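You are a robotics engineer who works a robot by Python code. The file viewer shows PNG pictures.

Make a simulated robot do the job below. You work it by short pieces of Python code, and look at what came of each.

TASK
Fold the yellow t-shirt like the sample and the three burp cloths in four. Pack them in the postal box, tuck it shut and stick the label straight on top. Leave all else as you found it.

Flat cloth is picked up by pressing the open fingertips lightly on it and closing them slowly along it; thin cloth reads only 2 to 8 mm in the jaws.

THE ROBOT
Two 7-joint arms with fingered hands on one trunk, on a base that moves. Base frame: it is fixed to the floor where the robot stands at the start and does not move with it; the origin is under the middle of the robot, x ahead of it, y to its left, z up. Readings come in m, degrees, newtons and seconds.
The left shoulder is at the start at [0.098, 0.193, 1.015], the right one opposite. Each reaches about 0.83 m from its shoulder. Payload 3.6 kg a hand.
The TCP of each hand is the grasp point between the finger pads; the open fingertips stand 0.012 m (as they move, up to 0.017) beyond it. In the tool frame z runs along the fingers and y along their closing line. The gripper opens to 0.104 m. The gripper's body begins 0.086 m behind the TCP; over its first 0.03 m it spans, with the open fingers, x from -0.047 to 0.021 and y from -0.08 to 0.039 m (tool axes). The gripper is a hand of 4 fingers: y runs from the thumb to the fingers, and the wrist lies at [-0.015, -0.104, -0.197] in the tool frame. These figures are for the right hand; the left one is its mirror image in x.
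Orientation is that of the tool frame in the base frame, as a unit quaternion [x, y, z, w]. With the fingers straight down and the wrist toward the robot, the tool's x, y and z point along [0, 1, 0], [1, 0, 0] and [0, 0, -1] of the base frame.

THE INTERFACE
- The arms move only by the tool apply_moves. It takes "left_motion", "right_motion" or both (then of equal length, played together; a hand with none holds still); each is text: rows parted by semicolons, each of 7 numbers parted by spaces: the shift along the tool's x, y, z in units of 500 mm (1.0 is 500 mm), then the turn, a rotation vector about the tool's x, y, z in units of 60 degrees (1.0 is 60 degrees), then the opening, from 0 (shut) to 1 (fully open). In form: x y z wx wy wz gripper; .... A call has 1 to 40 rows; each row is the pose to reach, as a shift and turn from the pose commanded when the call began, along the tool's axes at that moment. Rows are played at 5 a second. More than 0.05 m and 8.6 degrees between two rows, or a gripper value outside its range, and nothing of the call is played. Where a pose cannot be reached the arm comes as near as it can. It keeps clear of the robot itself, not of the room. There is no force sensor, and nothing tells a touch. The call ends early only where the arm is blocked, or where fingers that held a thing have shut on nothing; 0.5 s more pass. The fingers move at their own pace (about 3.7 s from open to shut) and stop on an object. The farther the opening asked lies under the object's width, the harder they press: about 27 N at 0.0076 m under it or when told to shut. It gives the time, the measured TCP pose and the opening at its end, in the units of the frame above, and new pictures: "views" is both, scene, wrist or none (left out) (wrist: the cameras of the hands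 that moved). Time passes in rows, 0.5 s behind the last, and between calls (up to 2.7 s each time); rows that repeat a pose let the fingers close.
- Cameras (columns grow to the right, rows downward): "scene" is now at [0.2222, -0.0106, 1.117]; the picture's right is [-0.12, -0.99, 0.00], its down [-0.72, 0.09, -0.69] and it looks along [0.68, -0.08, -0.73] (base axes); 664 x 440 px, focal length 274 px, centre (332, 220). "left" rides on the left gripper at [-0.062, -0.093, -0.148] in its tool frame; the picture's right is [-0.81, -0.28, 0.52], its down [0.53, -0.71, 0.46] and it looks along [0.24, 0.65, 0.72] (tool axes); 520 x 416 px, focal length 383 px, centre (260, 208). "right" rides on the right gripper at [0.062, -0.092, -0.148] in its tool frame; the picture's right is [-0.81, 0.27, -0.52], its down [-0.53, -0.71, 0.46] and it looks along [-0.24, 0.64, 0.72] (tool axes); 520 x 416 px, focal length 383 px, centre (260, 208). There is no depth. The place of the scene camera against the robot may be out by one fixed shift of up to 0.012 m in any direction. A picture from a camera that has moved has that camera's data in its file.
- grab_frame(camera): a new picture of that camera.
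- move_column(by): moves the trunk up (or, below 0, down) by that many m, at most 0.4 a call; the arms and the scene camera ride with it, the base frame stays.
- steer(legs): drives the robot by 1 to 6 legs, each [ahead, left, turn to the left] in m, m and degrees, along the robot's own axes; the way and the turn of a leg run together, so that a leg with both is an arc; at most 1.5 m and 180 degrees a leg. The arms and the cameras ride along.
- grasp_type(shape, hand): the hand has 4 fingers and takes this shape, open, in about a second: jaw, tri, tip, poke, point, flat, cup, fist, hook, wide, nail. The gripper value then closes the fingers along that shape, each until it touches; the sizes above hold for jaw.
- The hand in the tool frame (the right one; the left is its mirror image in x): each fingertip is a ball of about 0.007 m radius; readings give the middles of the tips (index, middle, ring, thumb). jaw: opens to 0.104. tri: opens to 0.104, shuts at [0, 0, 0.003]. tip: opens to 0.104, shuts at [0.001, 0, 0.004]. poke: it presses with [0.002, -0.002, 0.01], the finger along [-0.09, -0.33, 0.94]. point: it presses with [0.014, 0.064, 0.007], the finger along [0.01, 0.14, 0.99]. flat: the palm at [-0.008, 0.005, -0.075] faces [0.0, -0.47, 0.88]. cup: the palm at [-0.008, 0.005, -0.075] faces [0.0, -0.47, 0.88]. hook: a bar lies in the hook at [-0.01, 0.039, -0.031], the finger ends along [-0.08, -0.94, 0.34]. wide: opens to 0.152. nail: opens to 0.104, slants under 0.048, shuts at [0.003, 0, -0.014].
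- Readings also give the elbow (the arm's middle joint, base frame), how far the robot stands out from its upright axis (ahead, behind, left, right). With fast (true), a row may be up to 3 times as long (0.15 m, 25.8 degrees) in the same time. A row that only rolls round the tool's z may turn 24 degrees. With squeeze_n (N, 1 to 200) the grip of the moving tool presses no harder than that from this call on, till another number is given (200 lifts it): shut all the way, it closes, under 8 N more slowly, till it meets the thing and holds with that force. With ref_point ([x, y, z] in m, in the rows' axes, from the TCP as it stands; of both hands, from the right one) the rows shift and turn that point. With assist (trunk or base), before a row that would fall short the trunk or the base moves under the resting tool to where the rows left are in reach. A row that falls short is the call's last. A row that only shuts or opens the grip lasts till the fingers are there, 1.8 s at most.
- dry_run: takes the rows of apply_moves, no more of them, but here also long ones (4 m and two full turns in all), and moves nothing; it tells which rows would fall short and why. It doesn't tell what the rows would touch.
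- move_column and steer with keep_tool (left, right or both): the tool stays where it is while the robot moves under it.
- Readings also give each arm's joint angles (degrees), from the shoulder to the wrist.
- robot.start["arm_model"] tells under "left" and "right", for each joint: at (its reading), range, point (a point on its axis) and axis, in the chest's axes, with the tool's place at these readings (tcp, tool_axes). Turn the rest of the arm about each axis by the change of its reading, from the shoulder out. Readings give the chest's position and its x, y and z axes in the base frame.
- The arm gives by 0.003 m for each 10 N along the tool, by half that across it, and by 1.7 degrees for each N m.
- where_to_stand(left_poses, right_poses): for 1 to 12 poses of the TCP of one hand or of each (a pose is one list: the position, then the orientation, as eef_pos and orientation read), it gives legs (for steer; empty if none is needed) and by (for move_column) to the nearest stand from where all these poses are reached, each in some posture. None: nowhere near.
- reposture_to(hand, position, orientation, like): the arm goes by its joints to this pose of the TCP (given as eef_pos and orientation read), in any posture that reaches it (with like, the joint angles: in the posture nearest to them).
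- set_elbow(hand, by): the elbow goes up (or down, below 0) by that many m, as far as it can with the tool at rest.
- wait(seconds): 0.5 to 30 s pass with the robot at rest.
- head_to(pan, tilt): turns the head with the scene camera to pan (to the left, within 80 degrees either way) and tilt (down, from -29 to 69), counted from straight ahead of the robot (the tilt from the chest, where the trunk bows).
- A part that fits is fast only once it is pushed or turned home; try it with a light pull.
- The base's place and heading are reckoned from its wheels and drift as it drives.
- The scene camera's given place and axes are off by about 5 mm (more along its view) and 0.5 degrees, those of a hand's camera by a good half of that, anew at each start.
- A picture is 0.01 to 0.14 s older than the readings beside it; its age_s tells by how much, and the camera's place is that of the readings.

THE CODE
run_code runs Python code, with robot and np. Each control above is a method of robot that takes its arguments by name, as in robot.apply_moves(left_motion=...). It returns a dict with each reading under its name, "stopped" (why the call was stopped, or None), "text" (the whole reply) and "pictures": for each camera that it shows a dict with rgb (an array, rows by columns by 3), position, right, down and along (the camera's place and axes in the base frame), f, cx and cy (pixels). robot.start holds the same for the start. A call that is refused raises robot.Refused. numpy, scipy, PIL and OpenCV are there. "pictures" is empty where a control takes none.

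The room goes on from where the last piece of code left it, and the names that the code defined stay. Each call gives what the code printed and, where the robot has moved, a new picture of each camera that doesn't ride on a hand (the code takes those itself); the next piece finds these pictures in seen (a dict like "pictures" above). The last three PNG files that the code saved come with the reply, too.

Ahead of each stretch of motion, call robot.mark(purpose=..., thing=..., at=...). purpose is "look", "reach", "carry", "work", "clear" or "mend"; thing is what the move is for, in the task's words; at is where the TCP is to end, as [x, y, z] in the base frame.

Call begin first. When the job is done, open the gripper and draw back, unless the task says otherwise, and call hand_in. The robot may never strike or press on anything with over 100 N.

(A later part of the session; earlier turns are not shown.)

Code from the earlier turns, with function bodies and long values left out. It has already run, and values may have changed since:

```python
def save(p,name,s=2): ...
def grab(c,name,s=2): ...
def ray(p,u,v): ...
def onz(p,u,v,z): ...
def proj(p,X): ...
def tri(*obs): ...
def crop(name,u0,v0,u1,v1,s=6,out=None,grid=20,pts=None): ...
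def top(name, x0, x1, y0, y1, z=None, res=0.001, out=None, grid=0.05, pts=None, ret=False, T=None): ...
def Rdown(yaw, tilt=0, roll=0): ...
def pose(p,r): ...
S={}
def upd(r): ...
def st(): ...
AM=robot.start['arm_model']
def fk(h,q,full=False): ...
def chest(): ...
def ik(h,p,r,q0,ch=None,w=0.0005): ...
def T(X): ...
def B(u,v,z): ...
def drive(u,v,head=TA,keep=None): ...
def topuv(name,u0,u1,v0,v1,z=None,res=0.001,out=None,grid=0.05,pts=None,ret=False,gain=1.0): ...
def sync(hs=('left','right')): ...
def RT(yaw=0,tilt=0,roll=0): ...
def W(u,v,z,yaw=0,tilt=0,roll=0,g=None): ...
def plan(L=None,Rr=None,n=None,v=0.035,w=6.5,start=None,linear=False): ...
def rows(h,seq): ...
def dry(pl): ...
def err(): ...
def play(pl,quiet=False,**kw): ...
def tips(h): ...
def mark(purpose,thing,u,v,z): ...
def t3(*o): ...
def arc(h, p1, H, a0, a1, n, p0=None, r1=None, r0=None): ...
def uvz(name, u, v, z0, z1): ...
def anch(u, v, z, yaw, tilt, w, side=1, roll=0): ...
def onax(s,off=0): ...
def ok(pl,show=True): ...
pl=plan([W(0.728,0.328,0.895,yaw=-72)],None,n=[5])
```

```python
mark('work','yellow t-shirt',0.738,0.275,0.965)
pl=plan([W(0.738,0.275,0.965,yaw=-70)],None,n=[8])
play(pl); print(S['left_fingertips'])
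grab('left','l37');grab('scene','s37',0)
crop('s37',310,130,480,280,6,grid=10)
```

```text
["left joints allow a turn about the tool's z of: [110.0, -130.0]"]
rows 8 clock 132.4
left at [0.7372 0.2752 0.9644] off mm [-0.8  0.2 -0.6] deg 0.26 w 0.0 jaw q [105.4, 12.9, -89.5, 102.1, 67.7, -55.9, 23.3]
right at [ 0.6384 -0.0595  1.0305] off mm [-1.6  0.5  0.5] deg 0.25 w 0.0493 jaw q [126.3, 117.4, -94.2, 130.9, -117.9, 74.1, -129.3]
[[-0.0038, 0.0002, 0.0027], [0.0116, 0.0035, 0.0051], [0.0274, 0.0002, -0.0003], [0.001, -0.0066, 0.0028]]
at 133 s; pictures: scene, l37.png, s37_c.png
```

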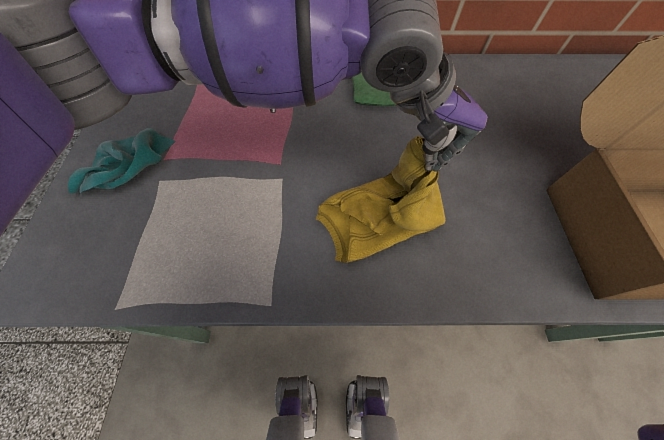

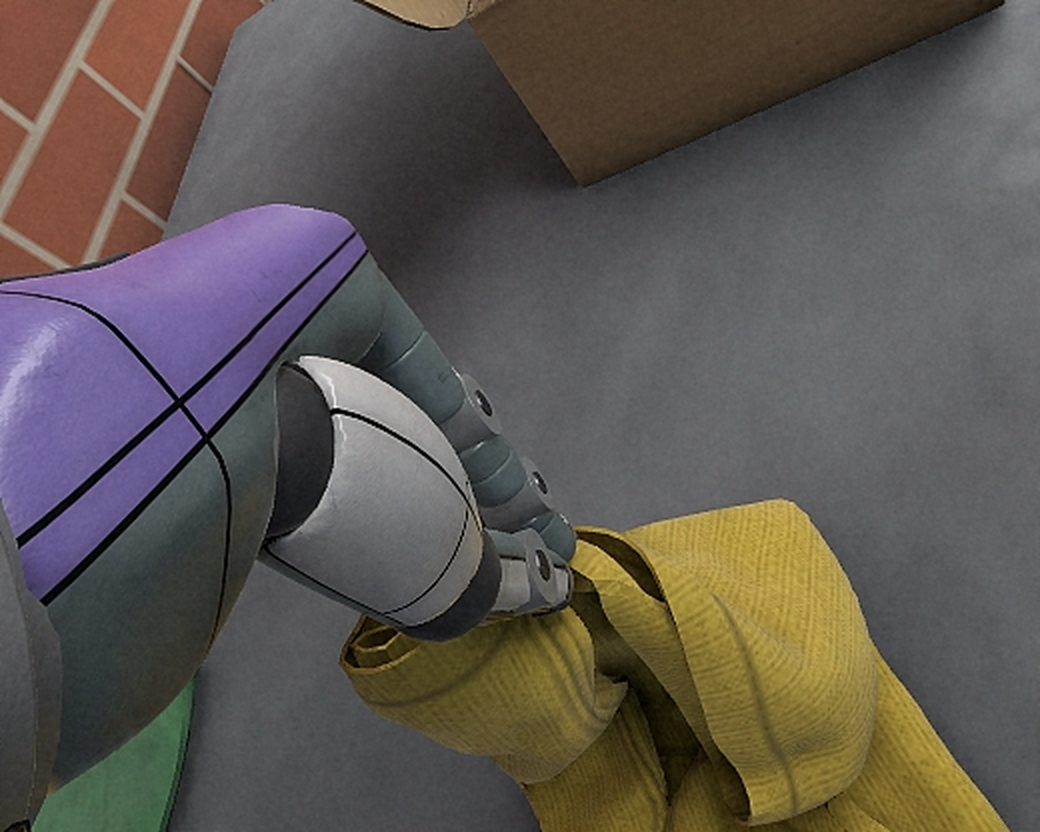

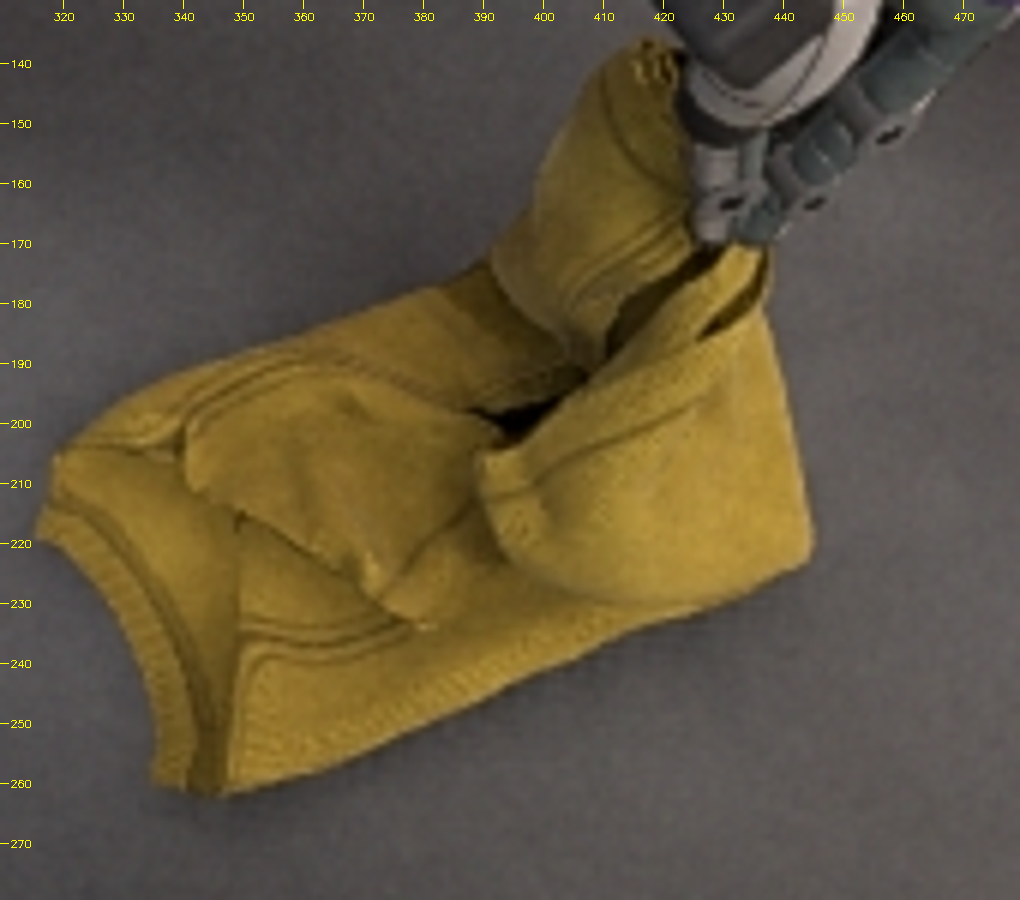

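```python
mark('work','yellow t-shirt',0.695,0.420,0.862)
pl=plan([W(0.718,0.345,0.955,yaw=-70,tilt=8),W(0.698,0.408,0.905,yaw=-70,tilt=16),W(0.695,0.420,0.862,yaw=-70,tilt=20)],None,n=[5,5,4])
if ok(pl): play(pl)
print(S['left_fingertips'])
grab('left','l38');grab('scene','s38',0)
topuv('s38',0.58,0.86,0.18,0.50,z=0.845,res=0.0003,grid=0.02,gain=1.3)
```

```text
["left joints allow a turn about the tool's z of: [10.0, -130.0]"]
rows 14 clock 136.3
left at [0.6955 0.4202 0.8623] off mm [0.5 0.2 0.3] deg 0.15 w 0.0 jaw q [81.5, 50.0, -93.7, 121.7, 41.9, -21.5, 16.8]
right at [ 0.6384 -0.0595  1.0306] off mm [-1.6  0.5  0.6] deg 0.25 w 0.0493 jaw q [126.3, 117.4, -94.3, 130.9, -117.9, 74.1, -129.3]
[[-0.0038, 0.0002, 0.0027], [0.0116, 0.0035, 0.0051], [0.0274, 0.0002, -0.0003], [0.001, -0.0066, 0.0028]]
at 136 s; pictures: scene, l38.png, s38_t.png
```

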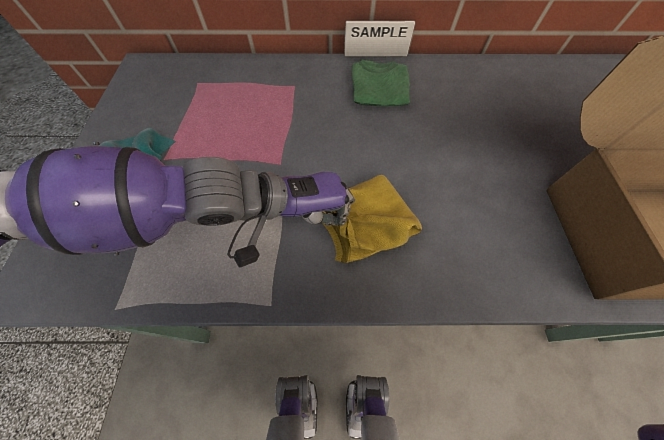

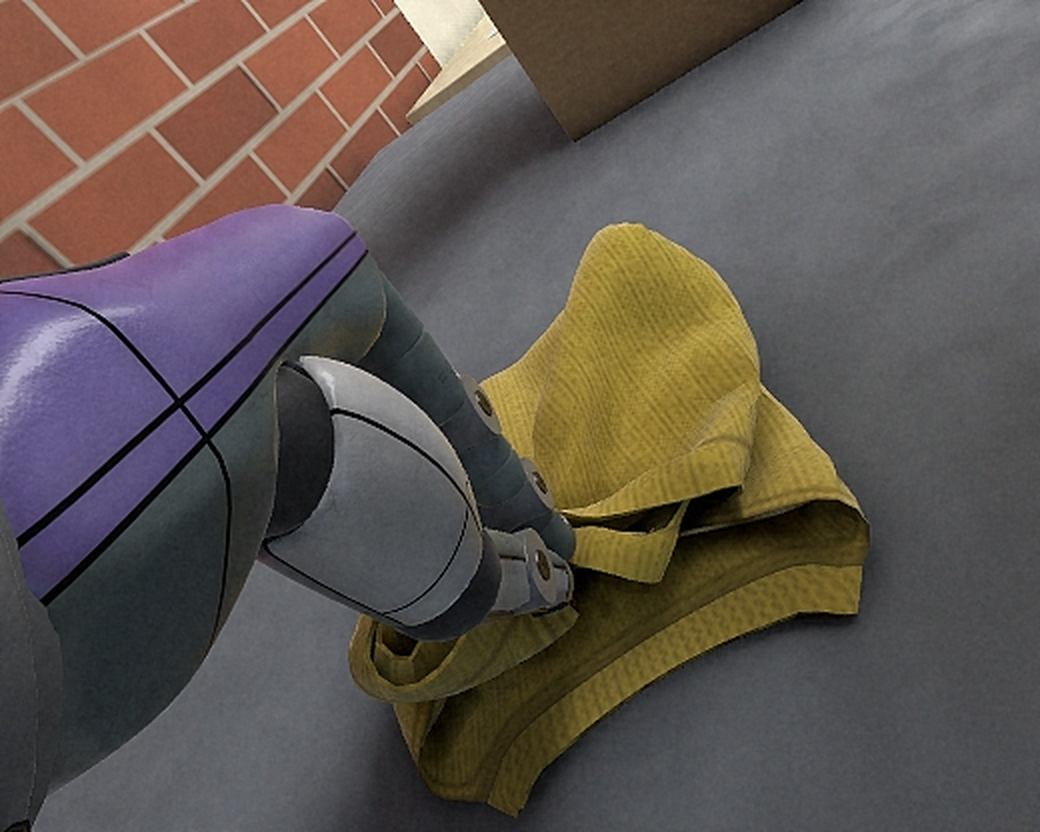

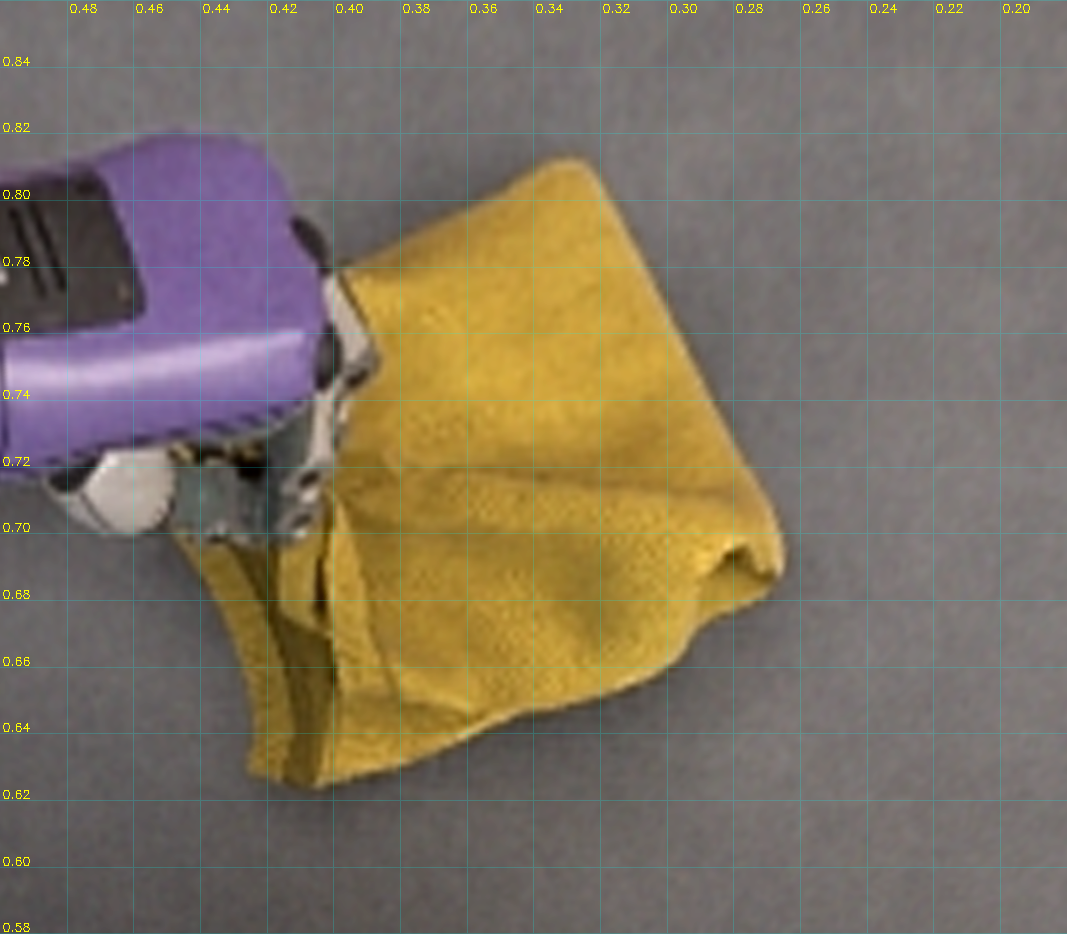

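```python
mark('clear','yellow t-shirt',0.74,0.56,0.96)
pl=plan([W(0.694,0.422,0.861,yaw=-70,tilt=18,g=0.02),W(0.685,0.448,0.868,yaw=-70,tilt=16,g=0.032),W(0.69,0.48,0.91,yaw=-62,tilt=10,g=0.035),W(0.76,0.55,0.95,yaw=-45,tilt=4,g=0.035)],None,n=[4,3,3,4])
if ok(pl): play(pl)
grab('left','l39');grab('scene','s39',0)
topuv('s39',0.58,0.86,0.18,0.50,z=0.845,res=0.0003,grid=0.02,gain=1.3)
```

```text
["left joints allow a turn about the tool's z of: [200.0, -130.0]"]
rows 14 clock 139.7
left at [0.7602 0.5503 0.9503] off mm [0.2 0.3 0.3] deg 0.21 w 0.0343 jaw q [98.3, 63.4, -86.9, 127.1, 60.4, -47.3, 26.5]
right at [ 0.6383 -0.0596  1.0305] off mm [-1.7  0.4  0.5] deg 0.25 w 0.0493 jaw q [126.3, 117.4, -94.4, 130.9, -118.0, 74.0, -129.2]
at 140 s; pictures: scene, l39.png, s39_t.png
```

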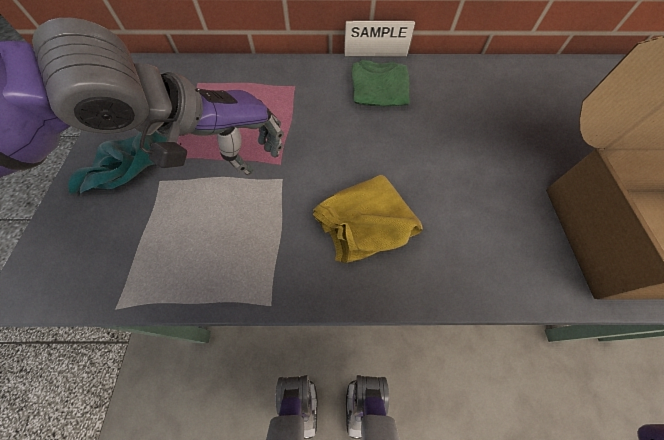

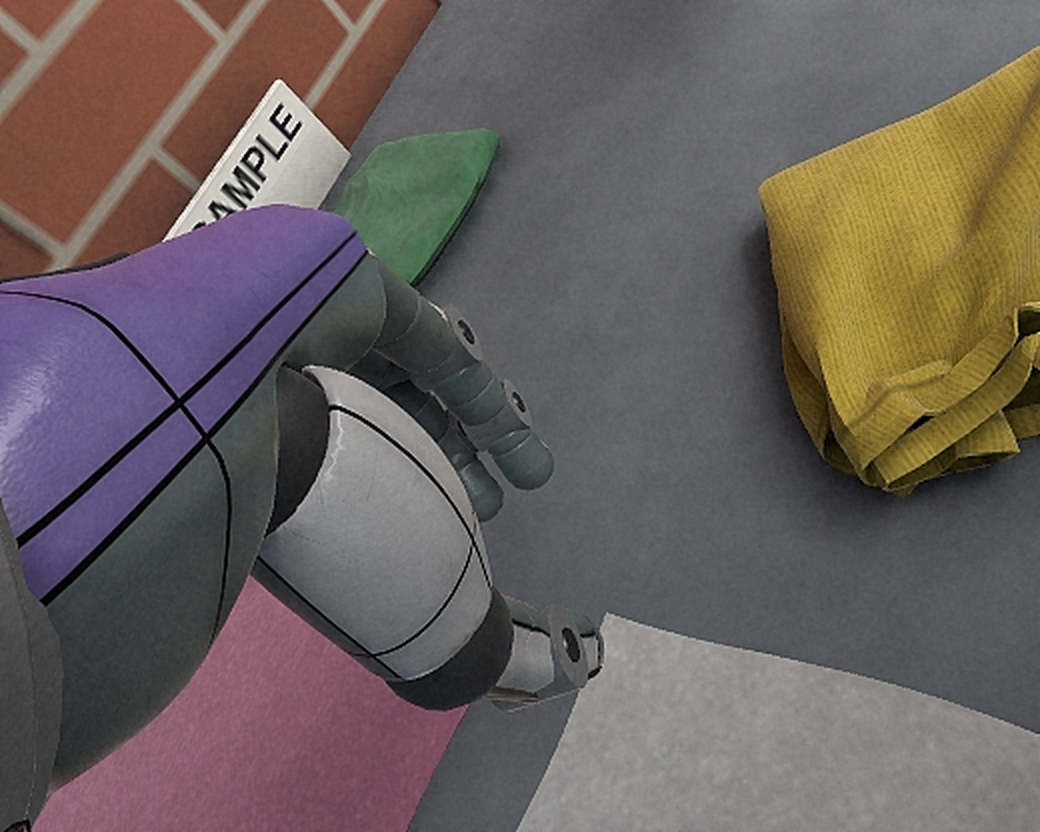

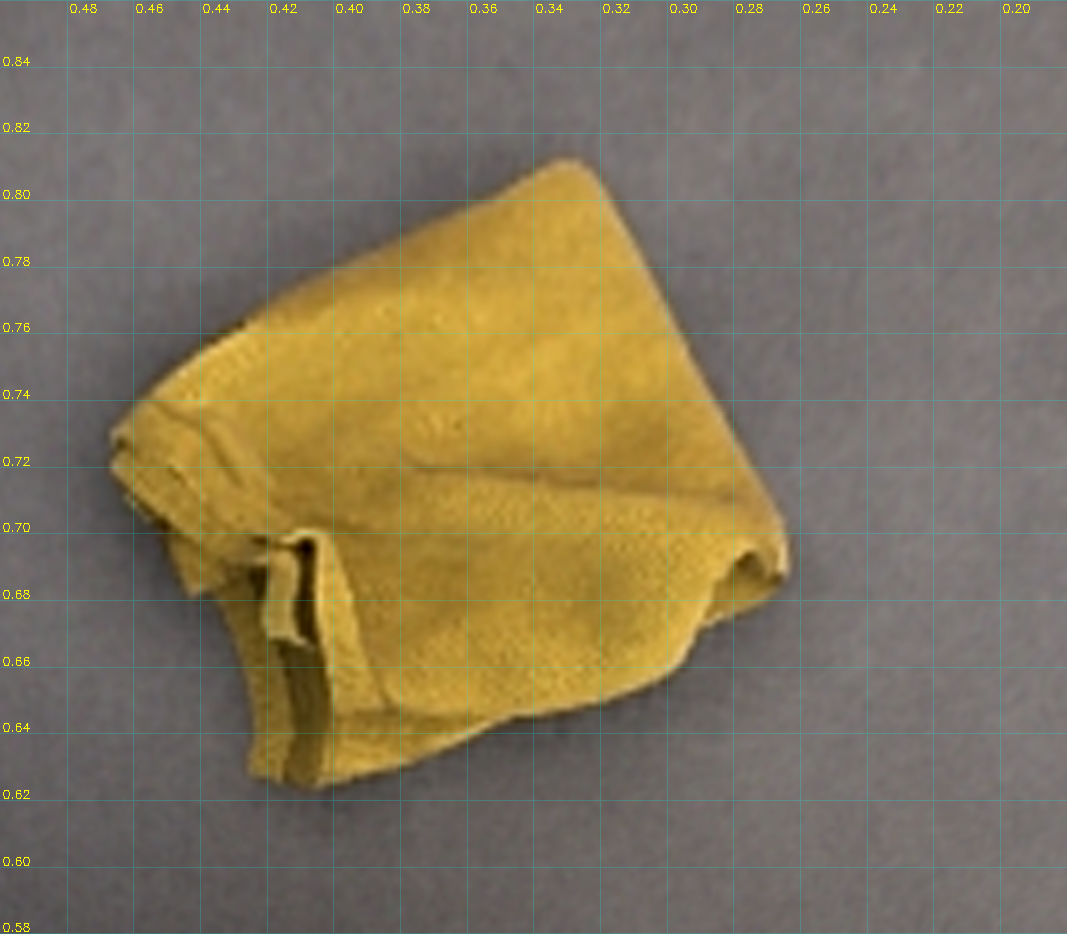

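```python
mark('reach','burp cloth',0.70,0.78,0.95)
r=drive(0.26,0.66); sync(); err()
save(r['pictures']['scene'],'s40',1)
topuv('s40',0.48,1.20,0.20,1.08,z=0.826,gain=1.2)
def iks(h,w,n=25,ch=None):
    rg=np.array(AM[h]['range']); out=[]; rs=np.random.RandomState(0)
    for i in range(n):
        q0=np.array([95,45,-85,100,0,0,0.])+np.array([30,30,30,20,160,100,160])*rs.uniform(-1,1,7)
        q,e=ik(h,w[0],w[1],q0,ch)
        if e<0.001: out.append(q)
    return out
def elbow(h,q,ch=None):
    c,C=ch or chest(); return T(c+C@fk(h,q,True)[2][3])
for w in (W(0.685,0.555,0.84),W(0.70,0.66,0.84,yaw=90)):
    for q in iks('right',w,12): print(np.round(q),elbow('right',q))
    print()
```

```text
base [0.2584 0.6603] 7.1 None
left at [0.7026 0.7786 0.9498] off mm [0. 0. 0.] deg 0.0 w 0.0343 jaw q [98.2, 63.4, -86.9, 127.2, 60.5, -47.2, 26.5]
right at [0.5812 0.1689 1.0306] off mm [0. 0. 0.] deg 0.0 w 0.0493 jaw q [126.3, 117.4, -94.4, 130.9, -118.0, 74.0, -129.2]
[ 56.  42. -62. 126.  13. -86.  68.] [0.4607 0.2782 1.0076]
[ 111.   39. -125.  126.   24.  -71.  111.] [0.5743 0.2897 1.1825]
[ 100.   44. -112.  126.   23.  -75.  101.] [0.552  0.2715 1.1417]
[ 103.   43. -116.  126. -157.   74.  -76.] [0.5584 0.2756 1.1529]
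[ 63.  44. -70. 126.  16. -84.  74.] [0.4783 0.2693 1.0303]
[ 19. -17.  -5. 126. -16. -84.  -6.] [0.3197 0.5636 0.914 ]
[  93.   45. -104.  126. -158.   77.  -84.] [0.5389 0.2657 1.1196]
[ 56.  42. -63. 126.  14. -86.  68.] [0.462  0.2774 1.0092]
[  81.   46.  -90.  126. -160.   80.  -93.] [0.5147 0.2617 1.0816]
[ 50.  39. -55. 126.  12. -87.  63.] [0.446  0.2881 0.9897]
[ 73.  46. -81. 126.  18. -82.  81.] [0.4984 0.2632 1.0579]

[ 107.   32. -113.   97.  105.  -32.  -39.] [0.594  0.3264 1.1664]
[ 120.   25. -132.   97.  -50.   19.  126.] [0.6114 0.3575 1.2212]
[ 83.  34. -79.  97.  84. -54. -36.] [0.5548 0.3171 1.0728]
[ 88.  34. -87.  97.  88. -49. -36.] [0.5647 0.3148 1.094 ]
[ 73.  31. -66.  97.  78. -63. -38.] [0.537  0.3272 1.0376]
[ 74.  32. -68.  97.  78. -62. -38.] [0.5387 0.326  1.0408]
[ 77.  33. -72.  97.  81. -59. -37.] [0.5446 0.322  1.0522]
at 142 s; pictures: scene, s40.png, s40_t.png
```

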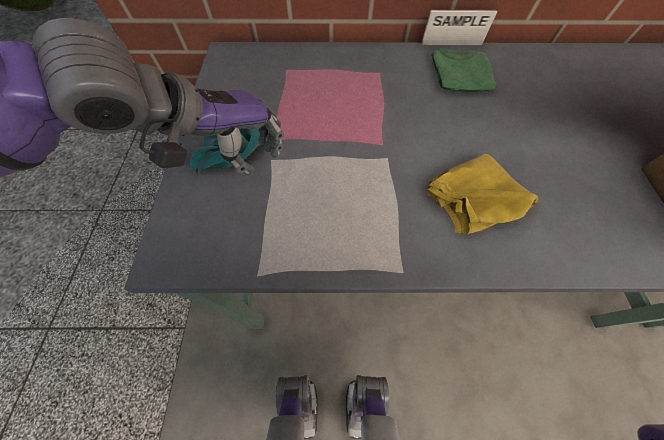

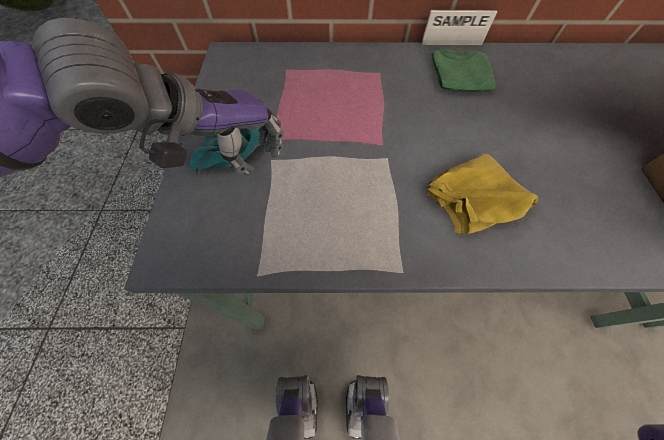

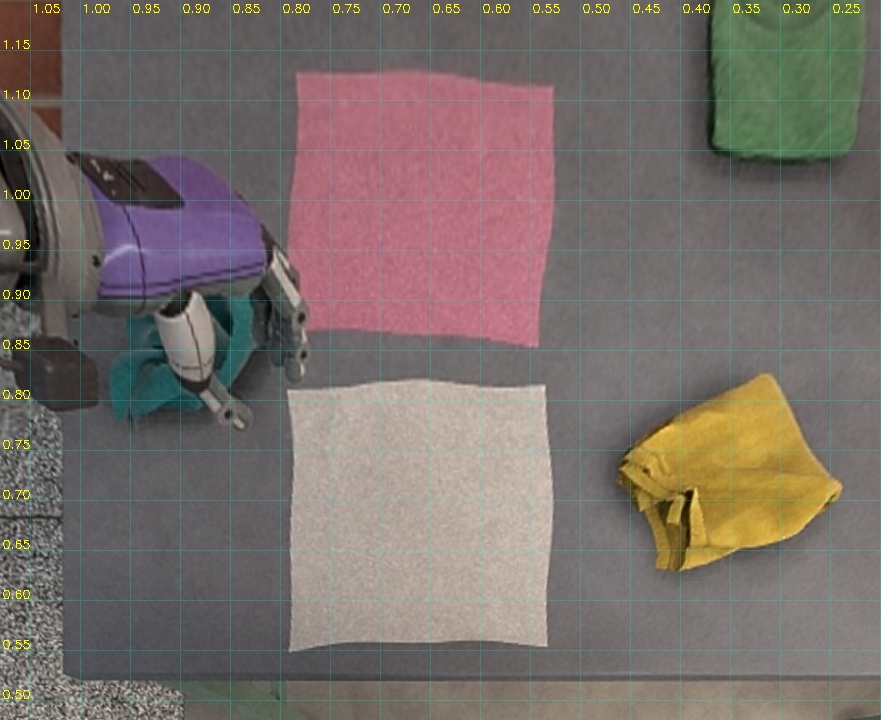

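```python
def jpath(h,q1,n=8):
    q0=np.array(S[h+'_joint angles']); c,C=chest()
    for s in np.linspace(0,1,n+1):
        p,Rt,pts=fk(h,q0+(np.array(q1)-q0)*s,True); print(round(s,2),T(c+C@p),'wrist',T(c+C@pts[5]),'elb',T(c+C@pts[3]))
w=W(0.684,0.548,0.95)
q1,e=ik('right',w[0],w[1],[105,50,-100,126,30,-80,95]); print(q1,e); jpath('right',q1)
```

```text
[108.1218  49.5726 -98.6203 136.5359  40.4495 -83.762   92.0045] 3.399958479456961e-07
0.0 [0.581  0.1688 1.0307] wrist [0.4867 0.2163 1.2279] elb [0.2031 0.1776 1.1854]
0.12 [0.6564 0.3154 1.0602] wrist [0.5211 0.2473 1.2248] elb [0.2455 0.1633 1.1973]
0.25 [0.693  0.43   1.1293] wrist [0.5501 0.2828 1.2183] elb [0.2903 0.1557 1.2059]
0.38 [0.7242 0.4859 1.1965] wrist [0.5727 0.3218 1.209 ] elb [0.3362 0.1549 1.2111]
0.5 [0.7643 0.5    1.2186] wrist [0.5885 0.3632 1.1976] elb [0.3819 0.161  1.2125]
0.62 [0.7976 0.5051 1.1809] wrist [0.5971 0.4061 1.1849] elb [0.4264 0.1737 1.2103]
0.75 [0.799  0.5196 1.1022] wrist [0.5983 0.4494 1.1718] elb [0.4684 0.1929 1.2047]
0.88 [0.758  0.5391 1.0161] wrist [0.5924 0.492  1.159 ] elb [0.5067 0.218  1.1959]
1.0 [0.684 0.548 0.95 ] wrist [0.5796 0.533  1.1473] elb [0.5404 0.2486 1.1845]
at 142 s; pictures: none, as the robot has not moved
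```

```python
def repost(h,w,like):
    r=upd(robot.reposture_to(hand=h,position=[float(x) for x in w[0]],orientation=[float(x) for x in w[1].as_quat()],like=[float(x) for x in like]))
    if r['stopped']: print('STOPPED',r['stopped'])
    sync([h]); return r
mark('reach','burp cloth',0.684,0.553,0.8315)
repost('right',w,q1); err()
pl=plan([W(0.685,0.763,0.875,yaw=-8,tilt=1,g=0.035),W(0.684,0.762,0.845,tilt=1),W(0.684,0.762,0.8315,tilt=1)],[W(0.684,0.552,0.875,tilt=1,g=0.035),W(0.684,0.553,0.845,tilt=1),W(0.684,0.553,0.8315,tilt=1)],n=[6,2,3])
if ok(pl): play(pl)
print(tips('left'));print(tips('right'))
grab('left','l41');grab('right','r41')
```

```text
left at [0.7022 0.778  0.9501] off mm [-0.4 -0.7  0.3] deg 0.16 w 0.0343 jaw q [98.3, 63.4, -86.9, 127.2, 60.5, -47.3, 26.5]
right at [0.6841 0.5483 0.9494] off mm [0. 0. 0.] deg 0.0 w 0.0493 jaw q [103.9, 49.7, -94.3, 136.5, 39.3, -85.5, 89.9]
["left joints allow a turn about the tool's z of: [70.0, -90.0]", "right joints allow a turn about the tool's z of: [90.0, -70.0]"]
rows 11 clock 149.6
left at [0.6841 0.7614 0.8327] off mm [ 0.1 -0.6  1.2] deg 0.25 w 0.0347 jaw q [77.2, 45.7, -88.4, 125.9, 16.3, -81.1, 86.0]
right at [0.6836 0.5526 0.8323] off mm [-0.4 -0.4  0.8] deg 0.43 w 0.037 jaw q [89.7, 45.7, -102.4, 125.9, 19.3, -77.5, 94.9]
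[[0.7093 0.7554 0.8294]
 [0.7094 0.7729 0.8287]
 [0.7092 0.7893 0.8332]
 [0.6584 0.7613 0.8289]]
[[0.7089 0.558  0.8292]
 [0.7076 0.5419 0.8287]
 [0.7098 0.5255 0.8313]
 [0.6575 0.5528 0.8296]]
at 150 s; pictures: scene, l41.png, r41.png
```

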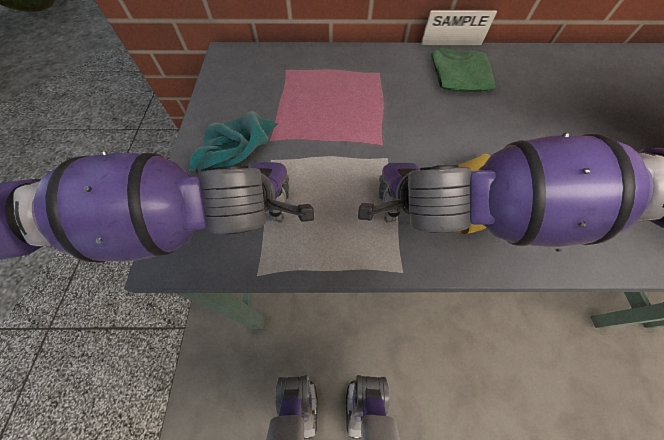

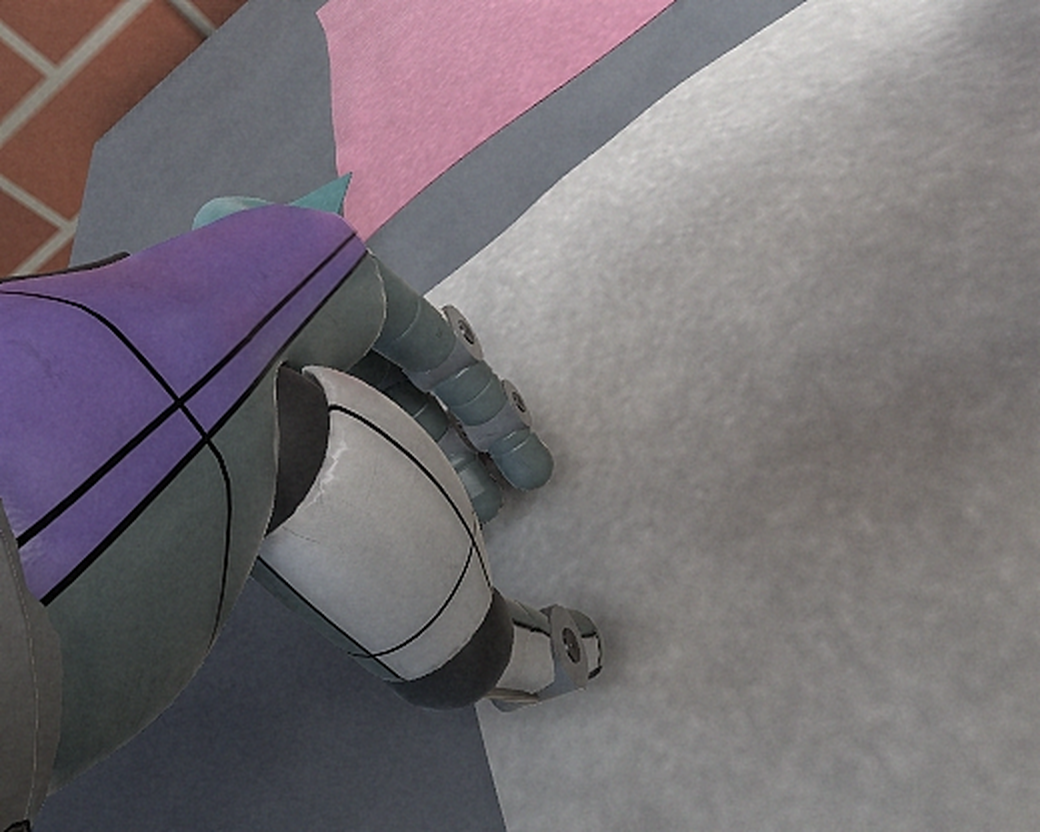

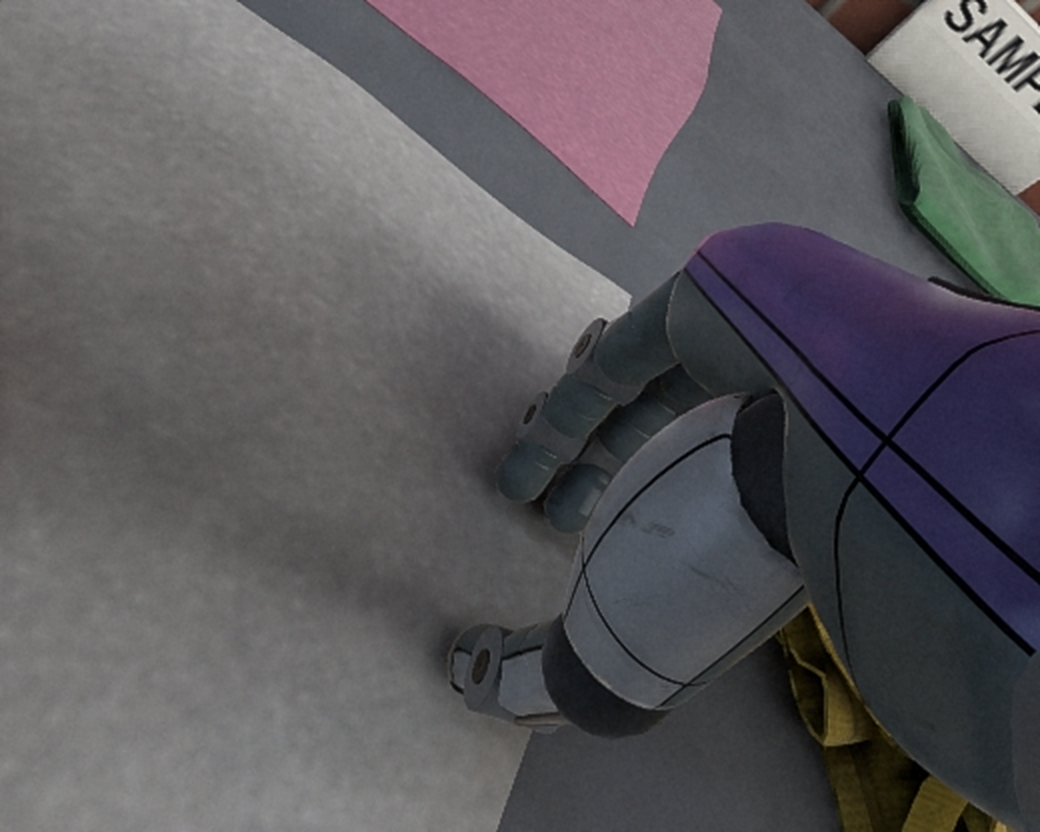

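```python
mark('reach','burp cloth',0.684,0.762,0.831)
pl=plan([W(0.684,0.762,0.8308,tilt=1,g=0.0)],[W(0.684,0.553,0.8305,tilt=1,g=0.0)],n=[9],linear=True)
play(pl,squeeze_n=13); print(S['left_fingertips'],S['right_fingertips']); grab('left','l42a',1)
mark('work','burp cloth',0.684,0.762,0.87)
pl=plan([W(0.684,0.762,0.868)],[W(0.684,0.553,0.868)],n=[4])
play(pl); print(S['left_fingertips'],S['right_fingertips'])
grab('left','l42');grab('right','r42')
```

```text
["left joints allow a turn about the tool's z of: [70.0, -90.0]", "right joints allow a turn about the tool's z of: [90.0, -70.0]"]
rows 9 clock 154.4
left at [0.6838 0.7613 0.8325] off mm [-0.2 -0.7  1.7] deg 0.38 w 0.0 jaw q [77.1, 45.6, -88.4, 125.9, 16.2, -81.1, 86.0]
right at [0.6838 0.5529 0.8325] off mm [-0.2 -0.1  2. ] deg 0.43 w 0.0 jaw q [89.7, 45.6, -102.4, 125.9, 19.2, -77.4, 94.9]
[[-0.0068, 0.0039, 0.0049], [0.011, 0.0005, 0.0045], [0.0272, -0.0002, 0.0], [0.0012, -0.0018, 0.004]] [[0.0059, 0.0052, 0.0055], [-0.011, -0.0011, 0.0048], [-0.0284, -0.0004, 0.0006], [-0.0014, -0.0023, 0.0024]]
["left joints allow a turn about the tool's z of: [250.0, -80.0]", "right joints allow a turn about the tool's z of: [90.0, -60.0]"]
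rows 4 clock 155.7
left at [0.6841 0.7617 0.8681] off mm [ 0.1 -0.3  0.1] deg 0.33 w 0.0 jaw q [81.5, 46.4, -86.2, 129.6, 23.1, -84.9, 84.7]
right at [0.6839 0.5525 0.8685] off mm [-0.1 -0.5  0.5] deg 0.46 w 0.0 jaw q [94.3, 46.9, -100.3, 129.8, 26.1, -80.2, 93.2]
[[-0.0073, 0.0052, 0.0049], [0.0104, 0.0022, 0.004], [0.0284, 0.0037, 0.0006], [0.0015, -0.0033, 0.0034]] [[0.0059, 0.0052, 0.0055], [-0.0108, 0.003, 0.0046], [-0.028, 0.0043, 0.0009], [-0.0005, -0.0042, 0.0033]]
at 157 s; pictures: scene, l42a.png, l42.png, r42.png
```

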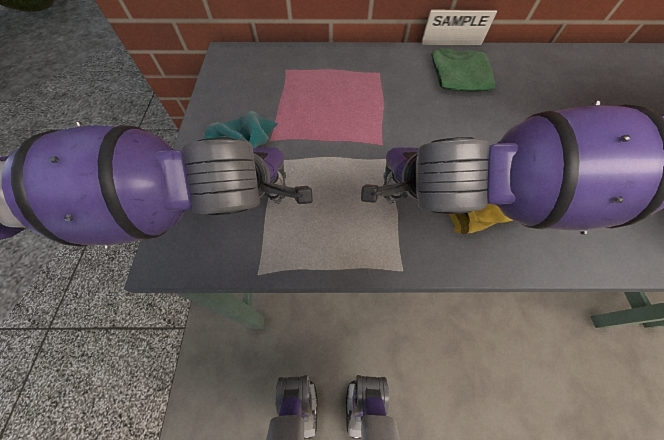

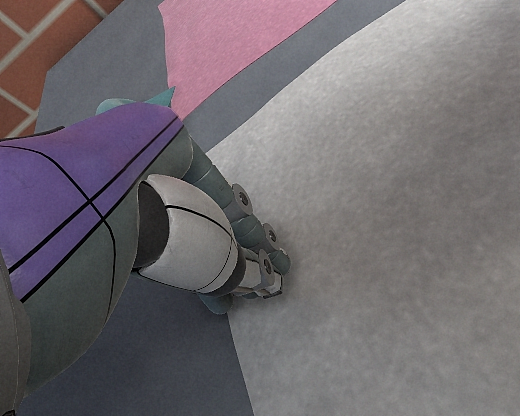

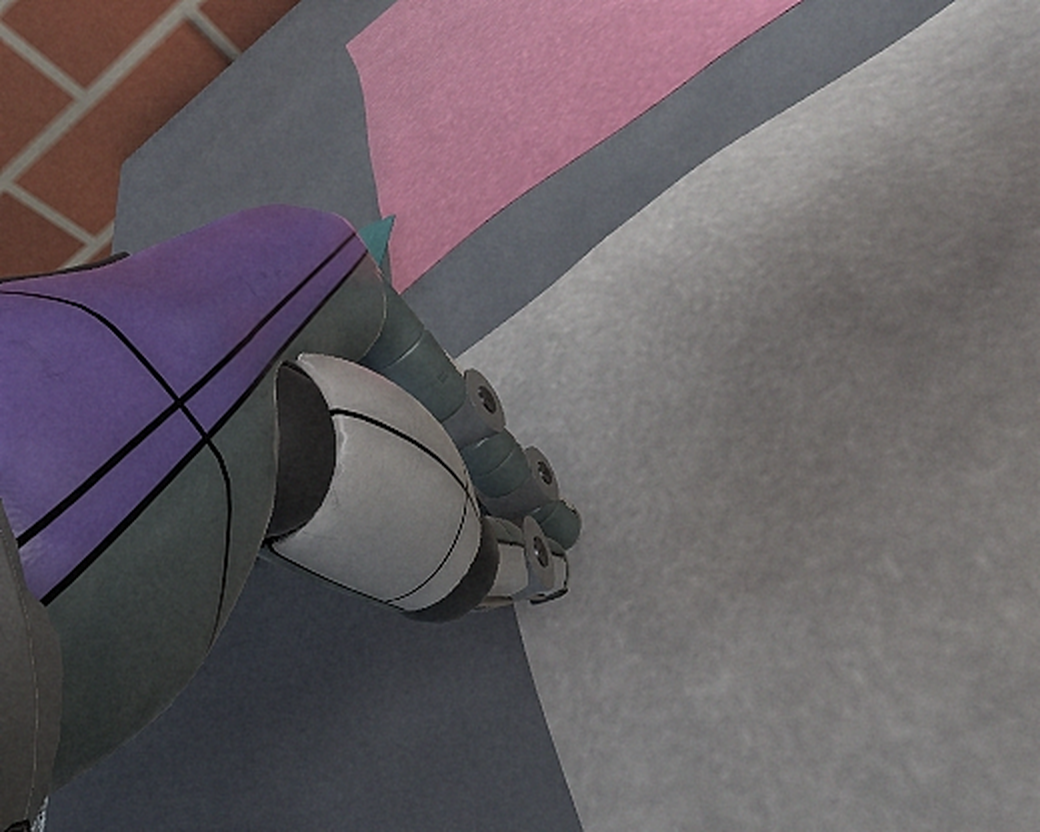

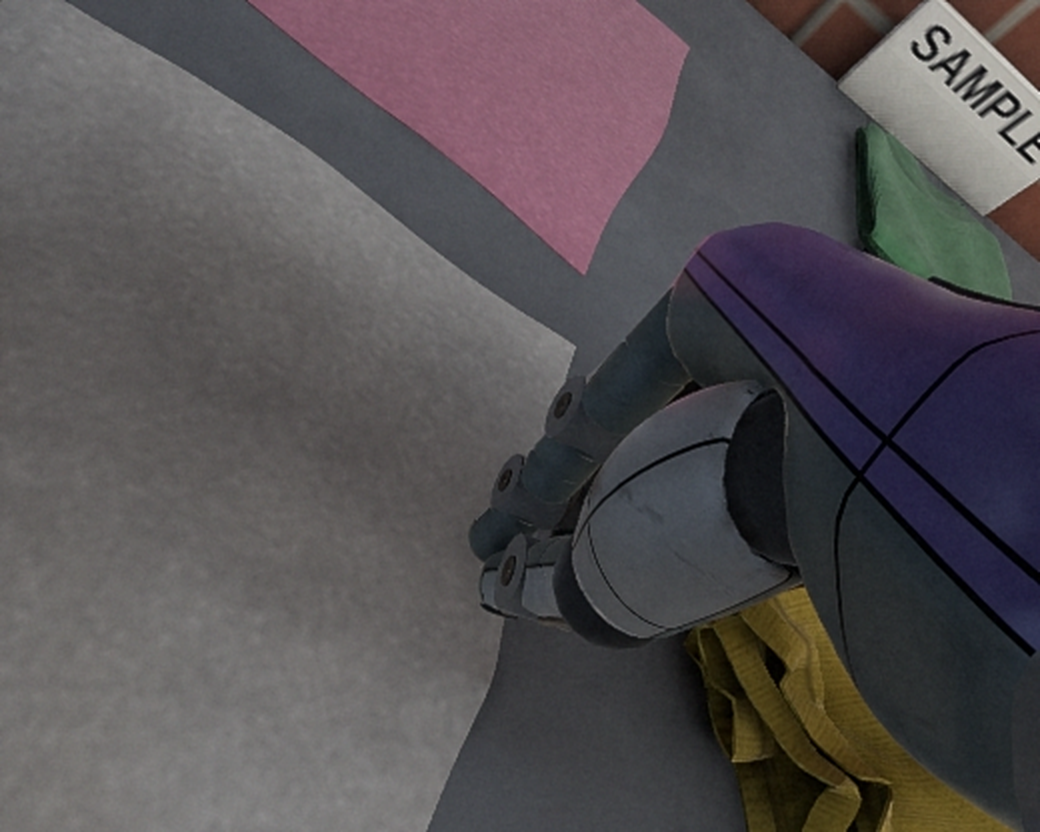

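```python
mark('mend','burp cloth',0.684,0.765,0.8323)
pl=plan([W(0.684,0.765,0.850,tilt=0.5,g=0.068),W(0.684,0.765,0.8323,tilt=0.5,g=0.072)],[W(0.684,0.550,0.850,tilt=0.5,g=0.068),W(0.684,0.550,0.8295,tilt=0.5,g=0.072)],n=[11,4])
play(pl); print(tips('left'));print(tips('right'))
pl=plan([W(0.684,0.765,0.8323,tilt=0.5,g=0.048)],[W(0.684,0.550,0.8295,tilt=0.5,g=0.048)],n=[8],linear=True)
play(pl); print(tips('left'));print(tips('right'))
grab('left','l43');grab('right','r43')
```

```text
["left joints allow a turn about the tool's z of: [60.0, -90.0]", "right joints allow a turn about the tool's z of: [90.0, -60.0]"]
rows 15 clock 160.2
left at [0.6838 0.7644 0.8325] off mm [-0.2 -0.6  0.2] deg 0.34 w 0.0729 jaw q [77.1, 46.1, -88.2, 125.6, 17.0, -80.5, 85.5]
right at [0.6838 0.5498 0.8318] off mm [-0.2 -0.2  2.3] deg 0.33 w 0.0698 jaw q [90.2, 46.0, -103.2, 125.6, 19.4, -76.6, 95.1]
[[0.7259 0.7589 0.8289]
 [0.7271 0.7752 0.8284]
 [0.7271 0.7919 0.833 ]
 [0.64   0.7651 0.8289]]
[[0.7261 0.5556 0.8291]
 [0.7269 0.5382 0.8292]
 [0.7267 0.5213 0.8328]
 [0.6403 0.5491 0.8283]]
STOPPED stopped in row 4 (left hand): the held thing left the tool; the commanded pose is now the measured one
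clock: 163.5
left_eef_pos: [0.5811, 0.8453, 0.8327]
left_orientation: [0.661, 0.75, 0.006, 0.001]
left_width: 0.0578
left_shape: jaw
left_fingertips: [[-0.006, 0.0371, 0.0035], [0.0111, 0.0376, 0.0035], [0.0276, 0.0368, 0.0011], [0.0006, -0.0377, 0.0029]]
left_joint angles: [77.1, 46.1, -88.2, 125.7, 17.0, -80.6, 85.5]
left_elbow: [0.37, 1.113, 1.071]
right_eef_pos: [0.6088, 0.6326, 0.8321]
right_orientation: [0.663, 0.749, 0.002, 0.002]
right_width: 0.0366
right_shape: jaw
right_fingertips: [[0.0065, 0.0243, 0.0045], [-0.011, 0.0252, 0.0035], [-0.0286, 0.0205, -0.0002], [0.0006, -0.0235, 0.00
rows 8 clock 163.5
left at [0.6838 0.7646 0.8327] off mm [0. 0. 0.] deg 0.0 w 0.0578 jaw q [77.1, 46.1, -88.2, 125.7, 17.0, -80.6, 85.5]
right at [0.6842 0.5501 0.8321] off mm [0. 0. 0.] deg 0.0 w 0.0366 jaw q [90.2, 46.0, -103.1, 125.6, 19.7, -76.6, 95.0]
[[0.7209 0.7586 0.8295]
 [0.7214 0.7757 0.8297]
 [0.7206 0.7922 0.8322]
 [0.6461 0.7653 0.8294]]
[[0.7086 0.5565 0.8277]
 [0.7094 0.539  0.8287]
 [0.7046 0.5214 0.8324]
 [0.6608 0.5508 0.8301]]
at 164 s; pictures: scene, l43.png, r43.png
```

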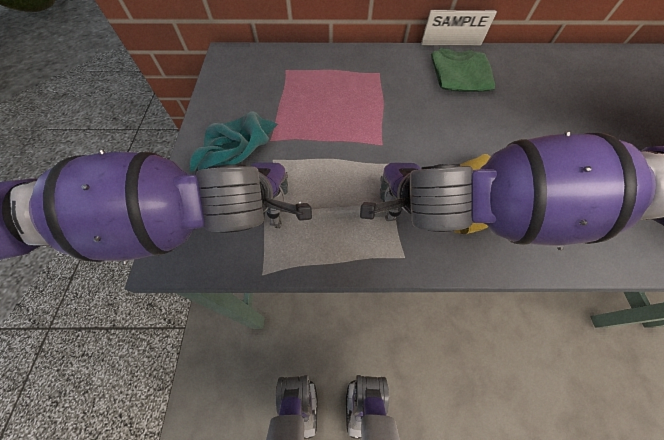

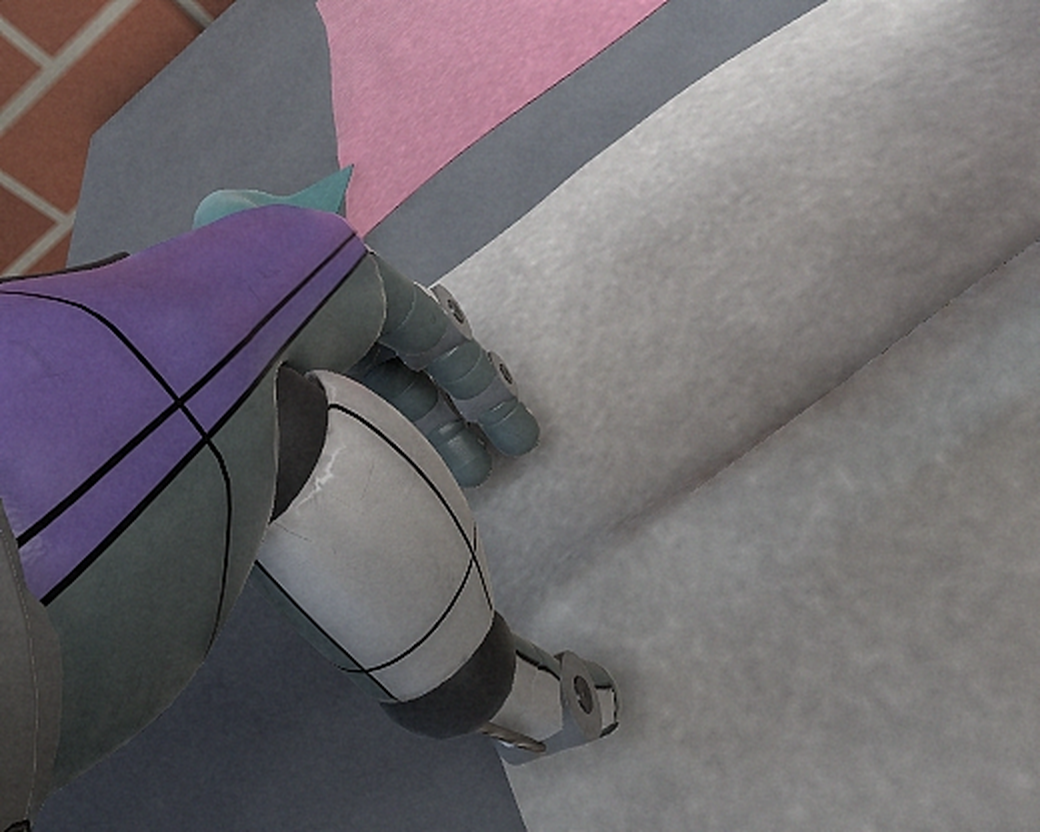

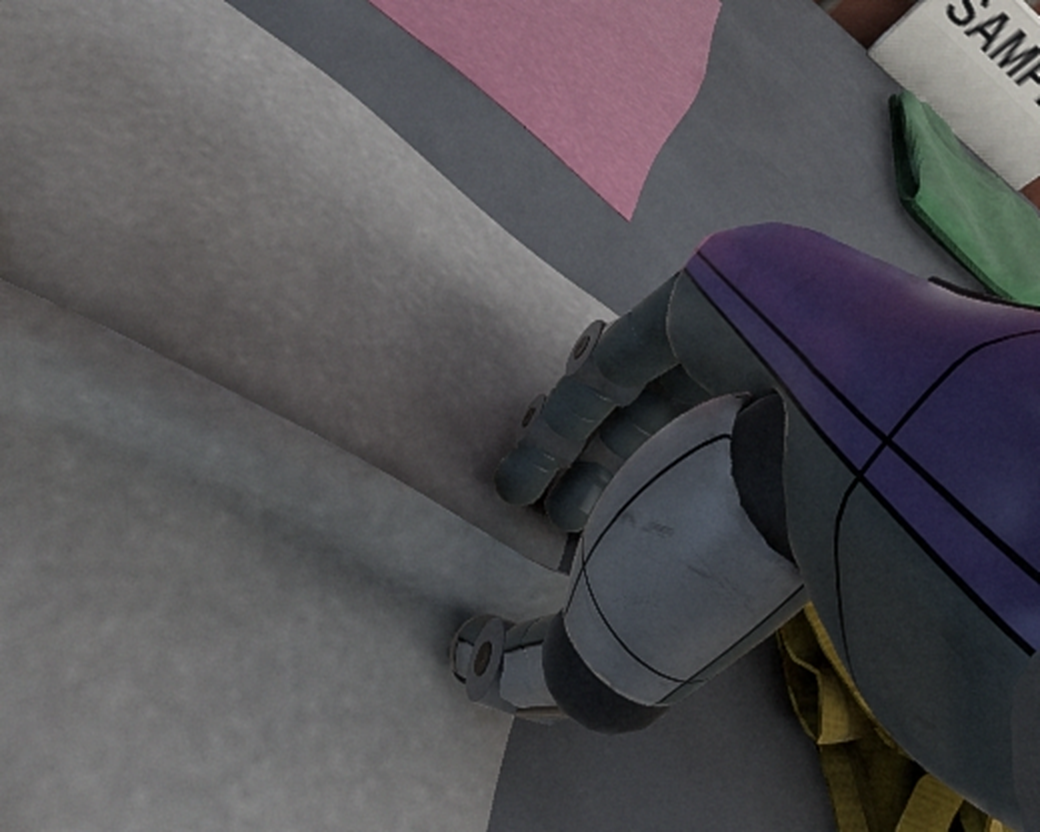

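```python
grab('scene','s43',0)
topuv('s43',0.52,0.86,0.48,0.84,z=0.824,res=0.0004,grid=0.02,gain=1.2,pts=list(tips('left'))+list(tips('right')))
```

```text
at 164 s; pictures: s43_t.png
```

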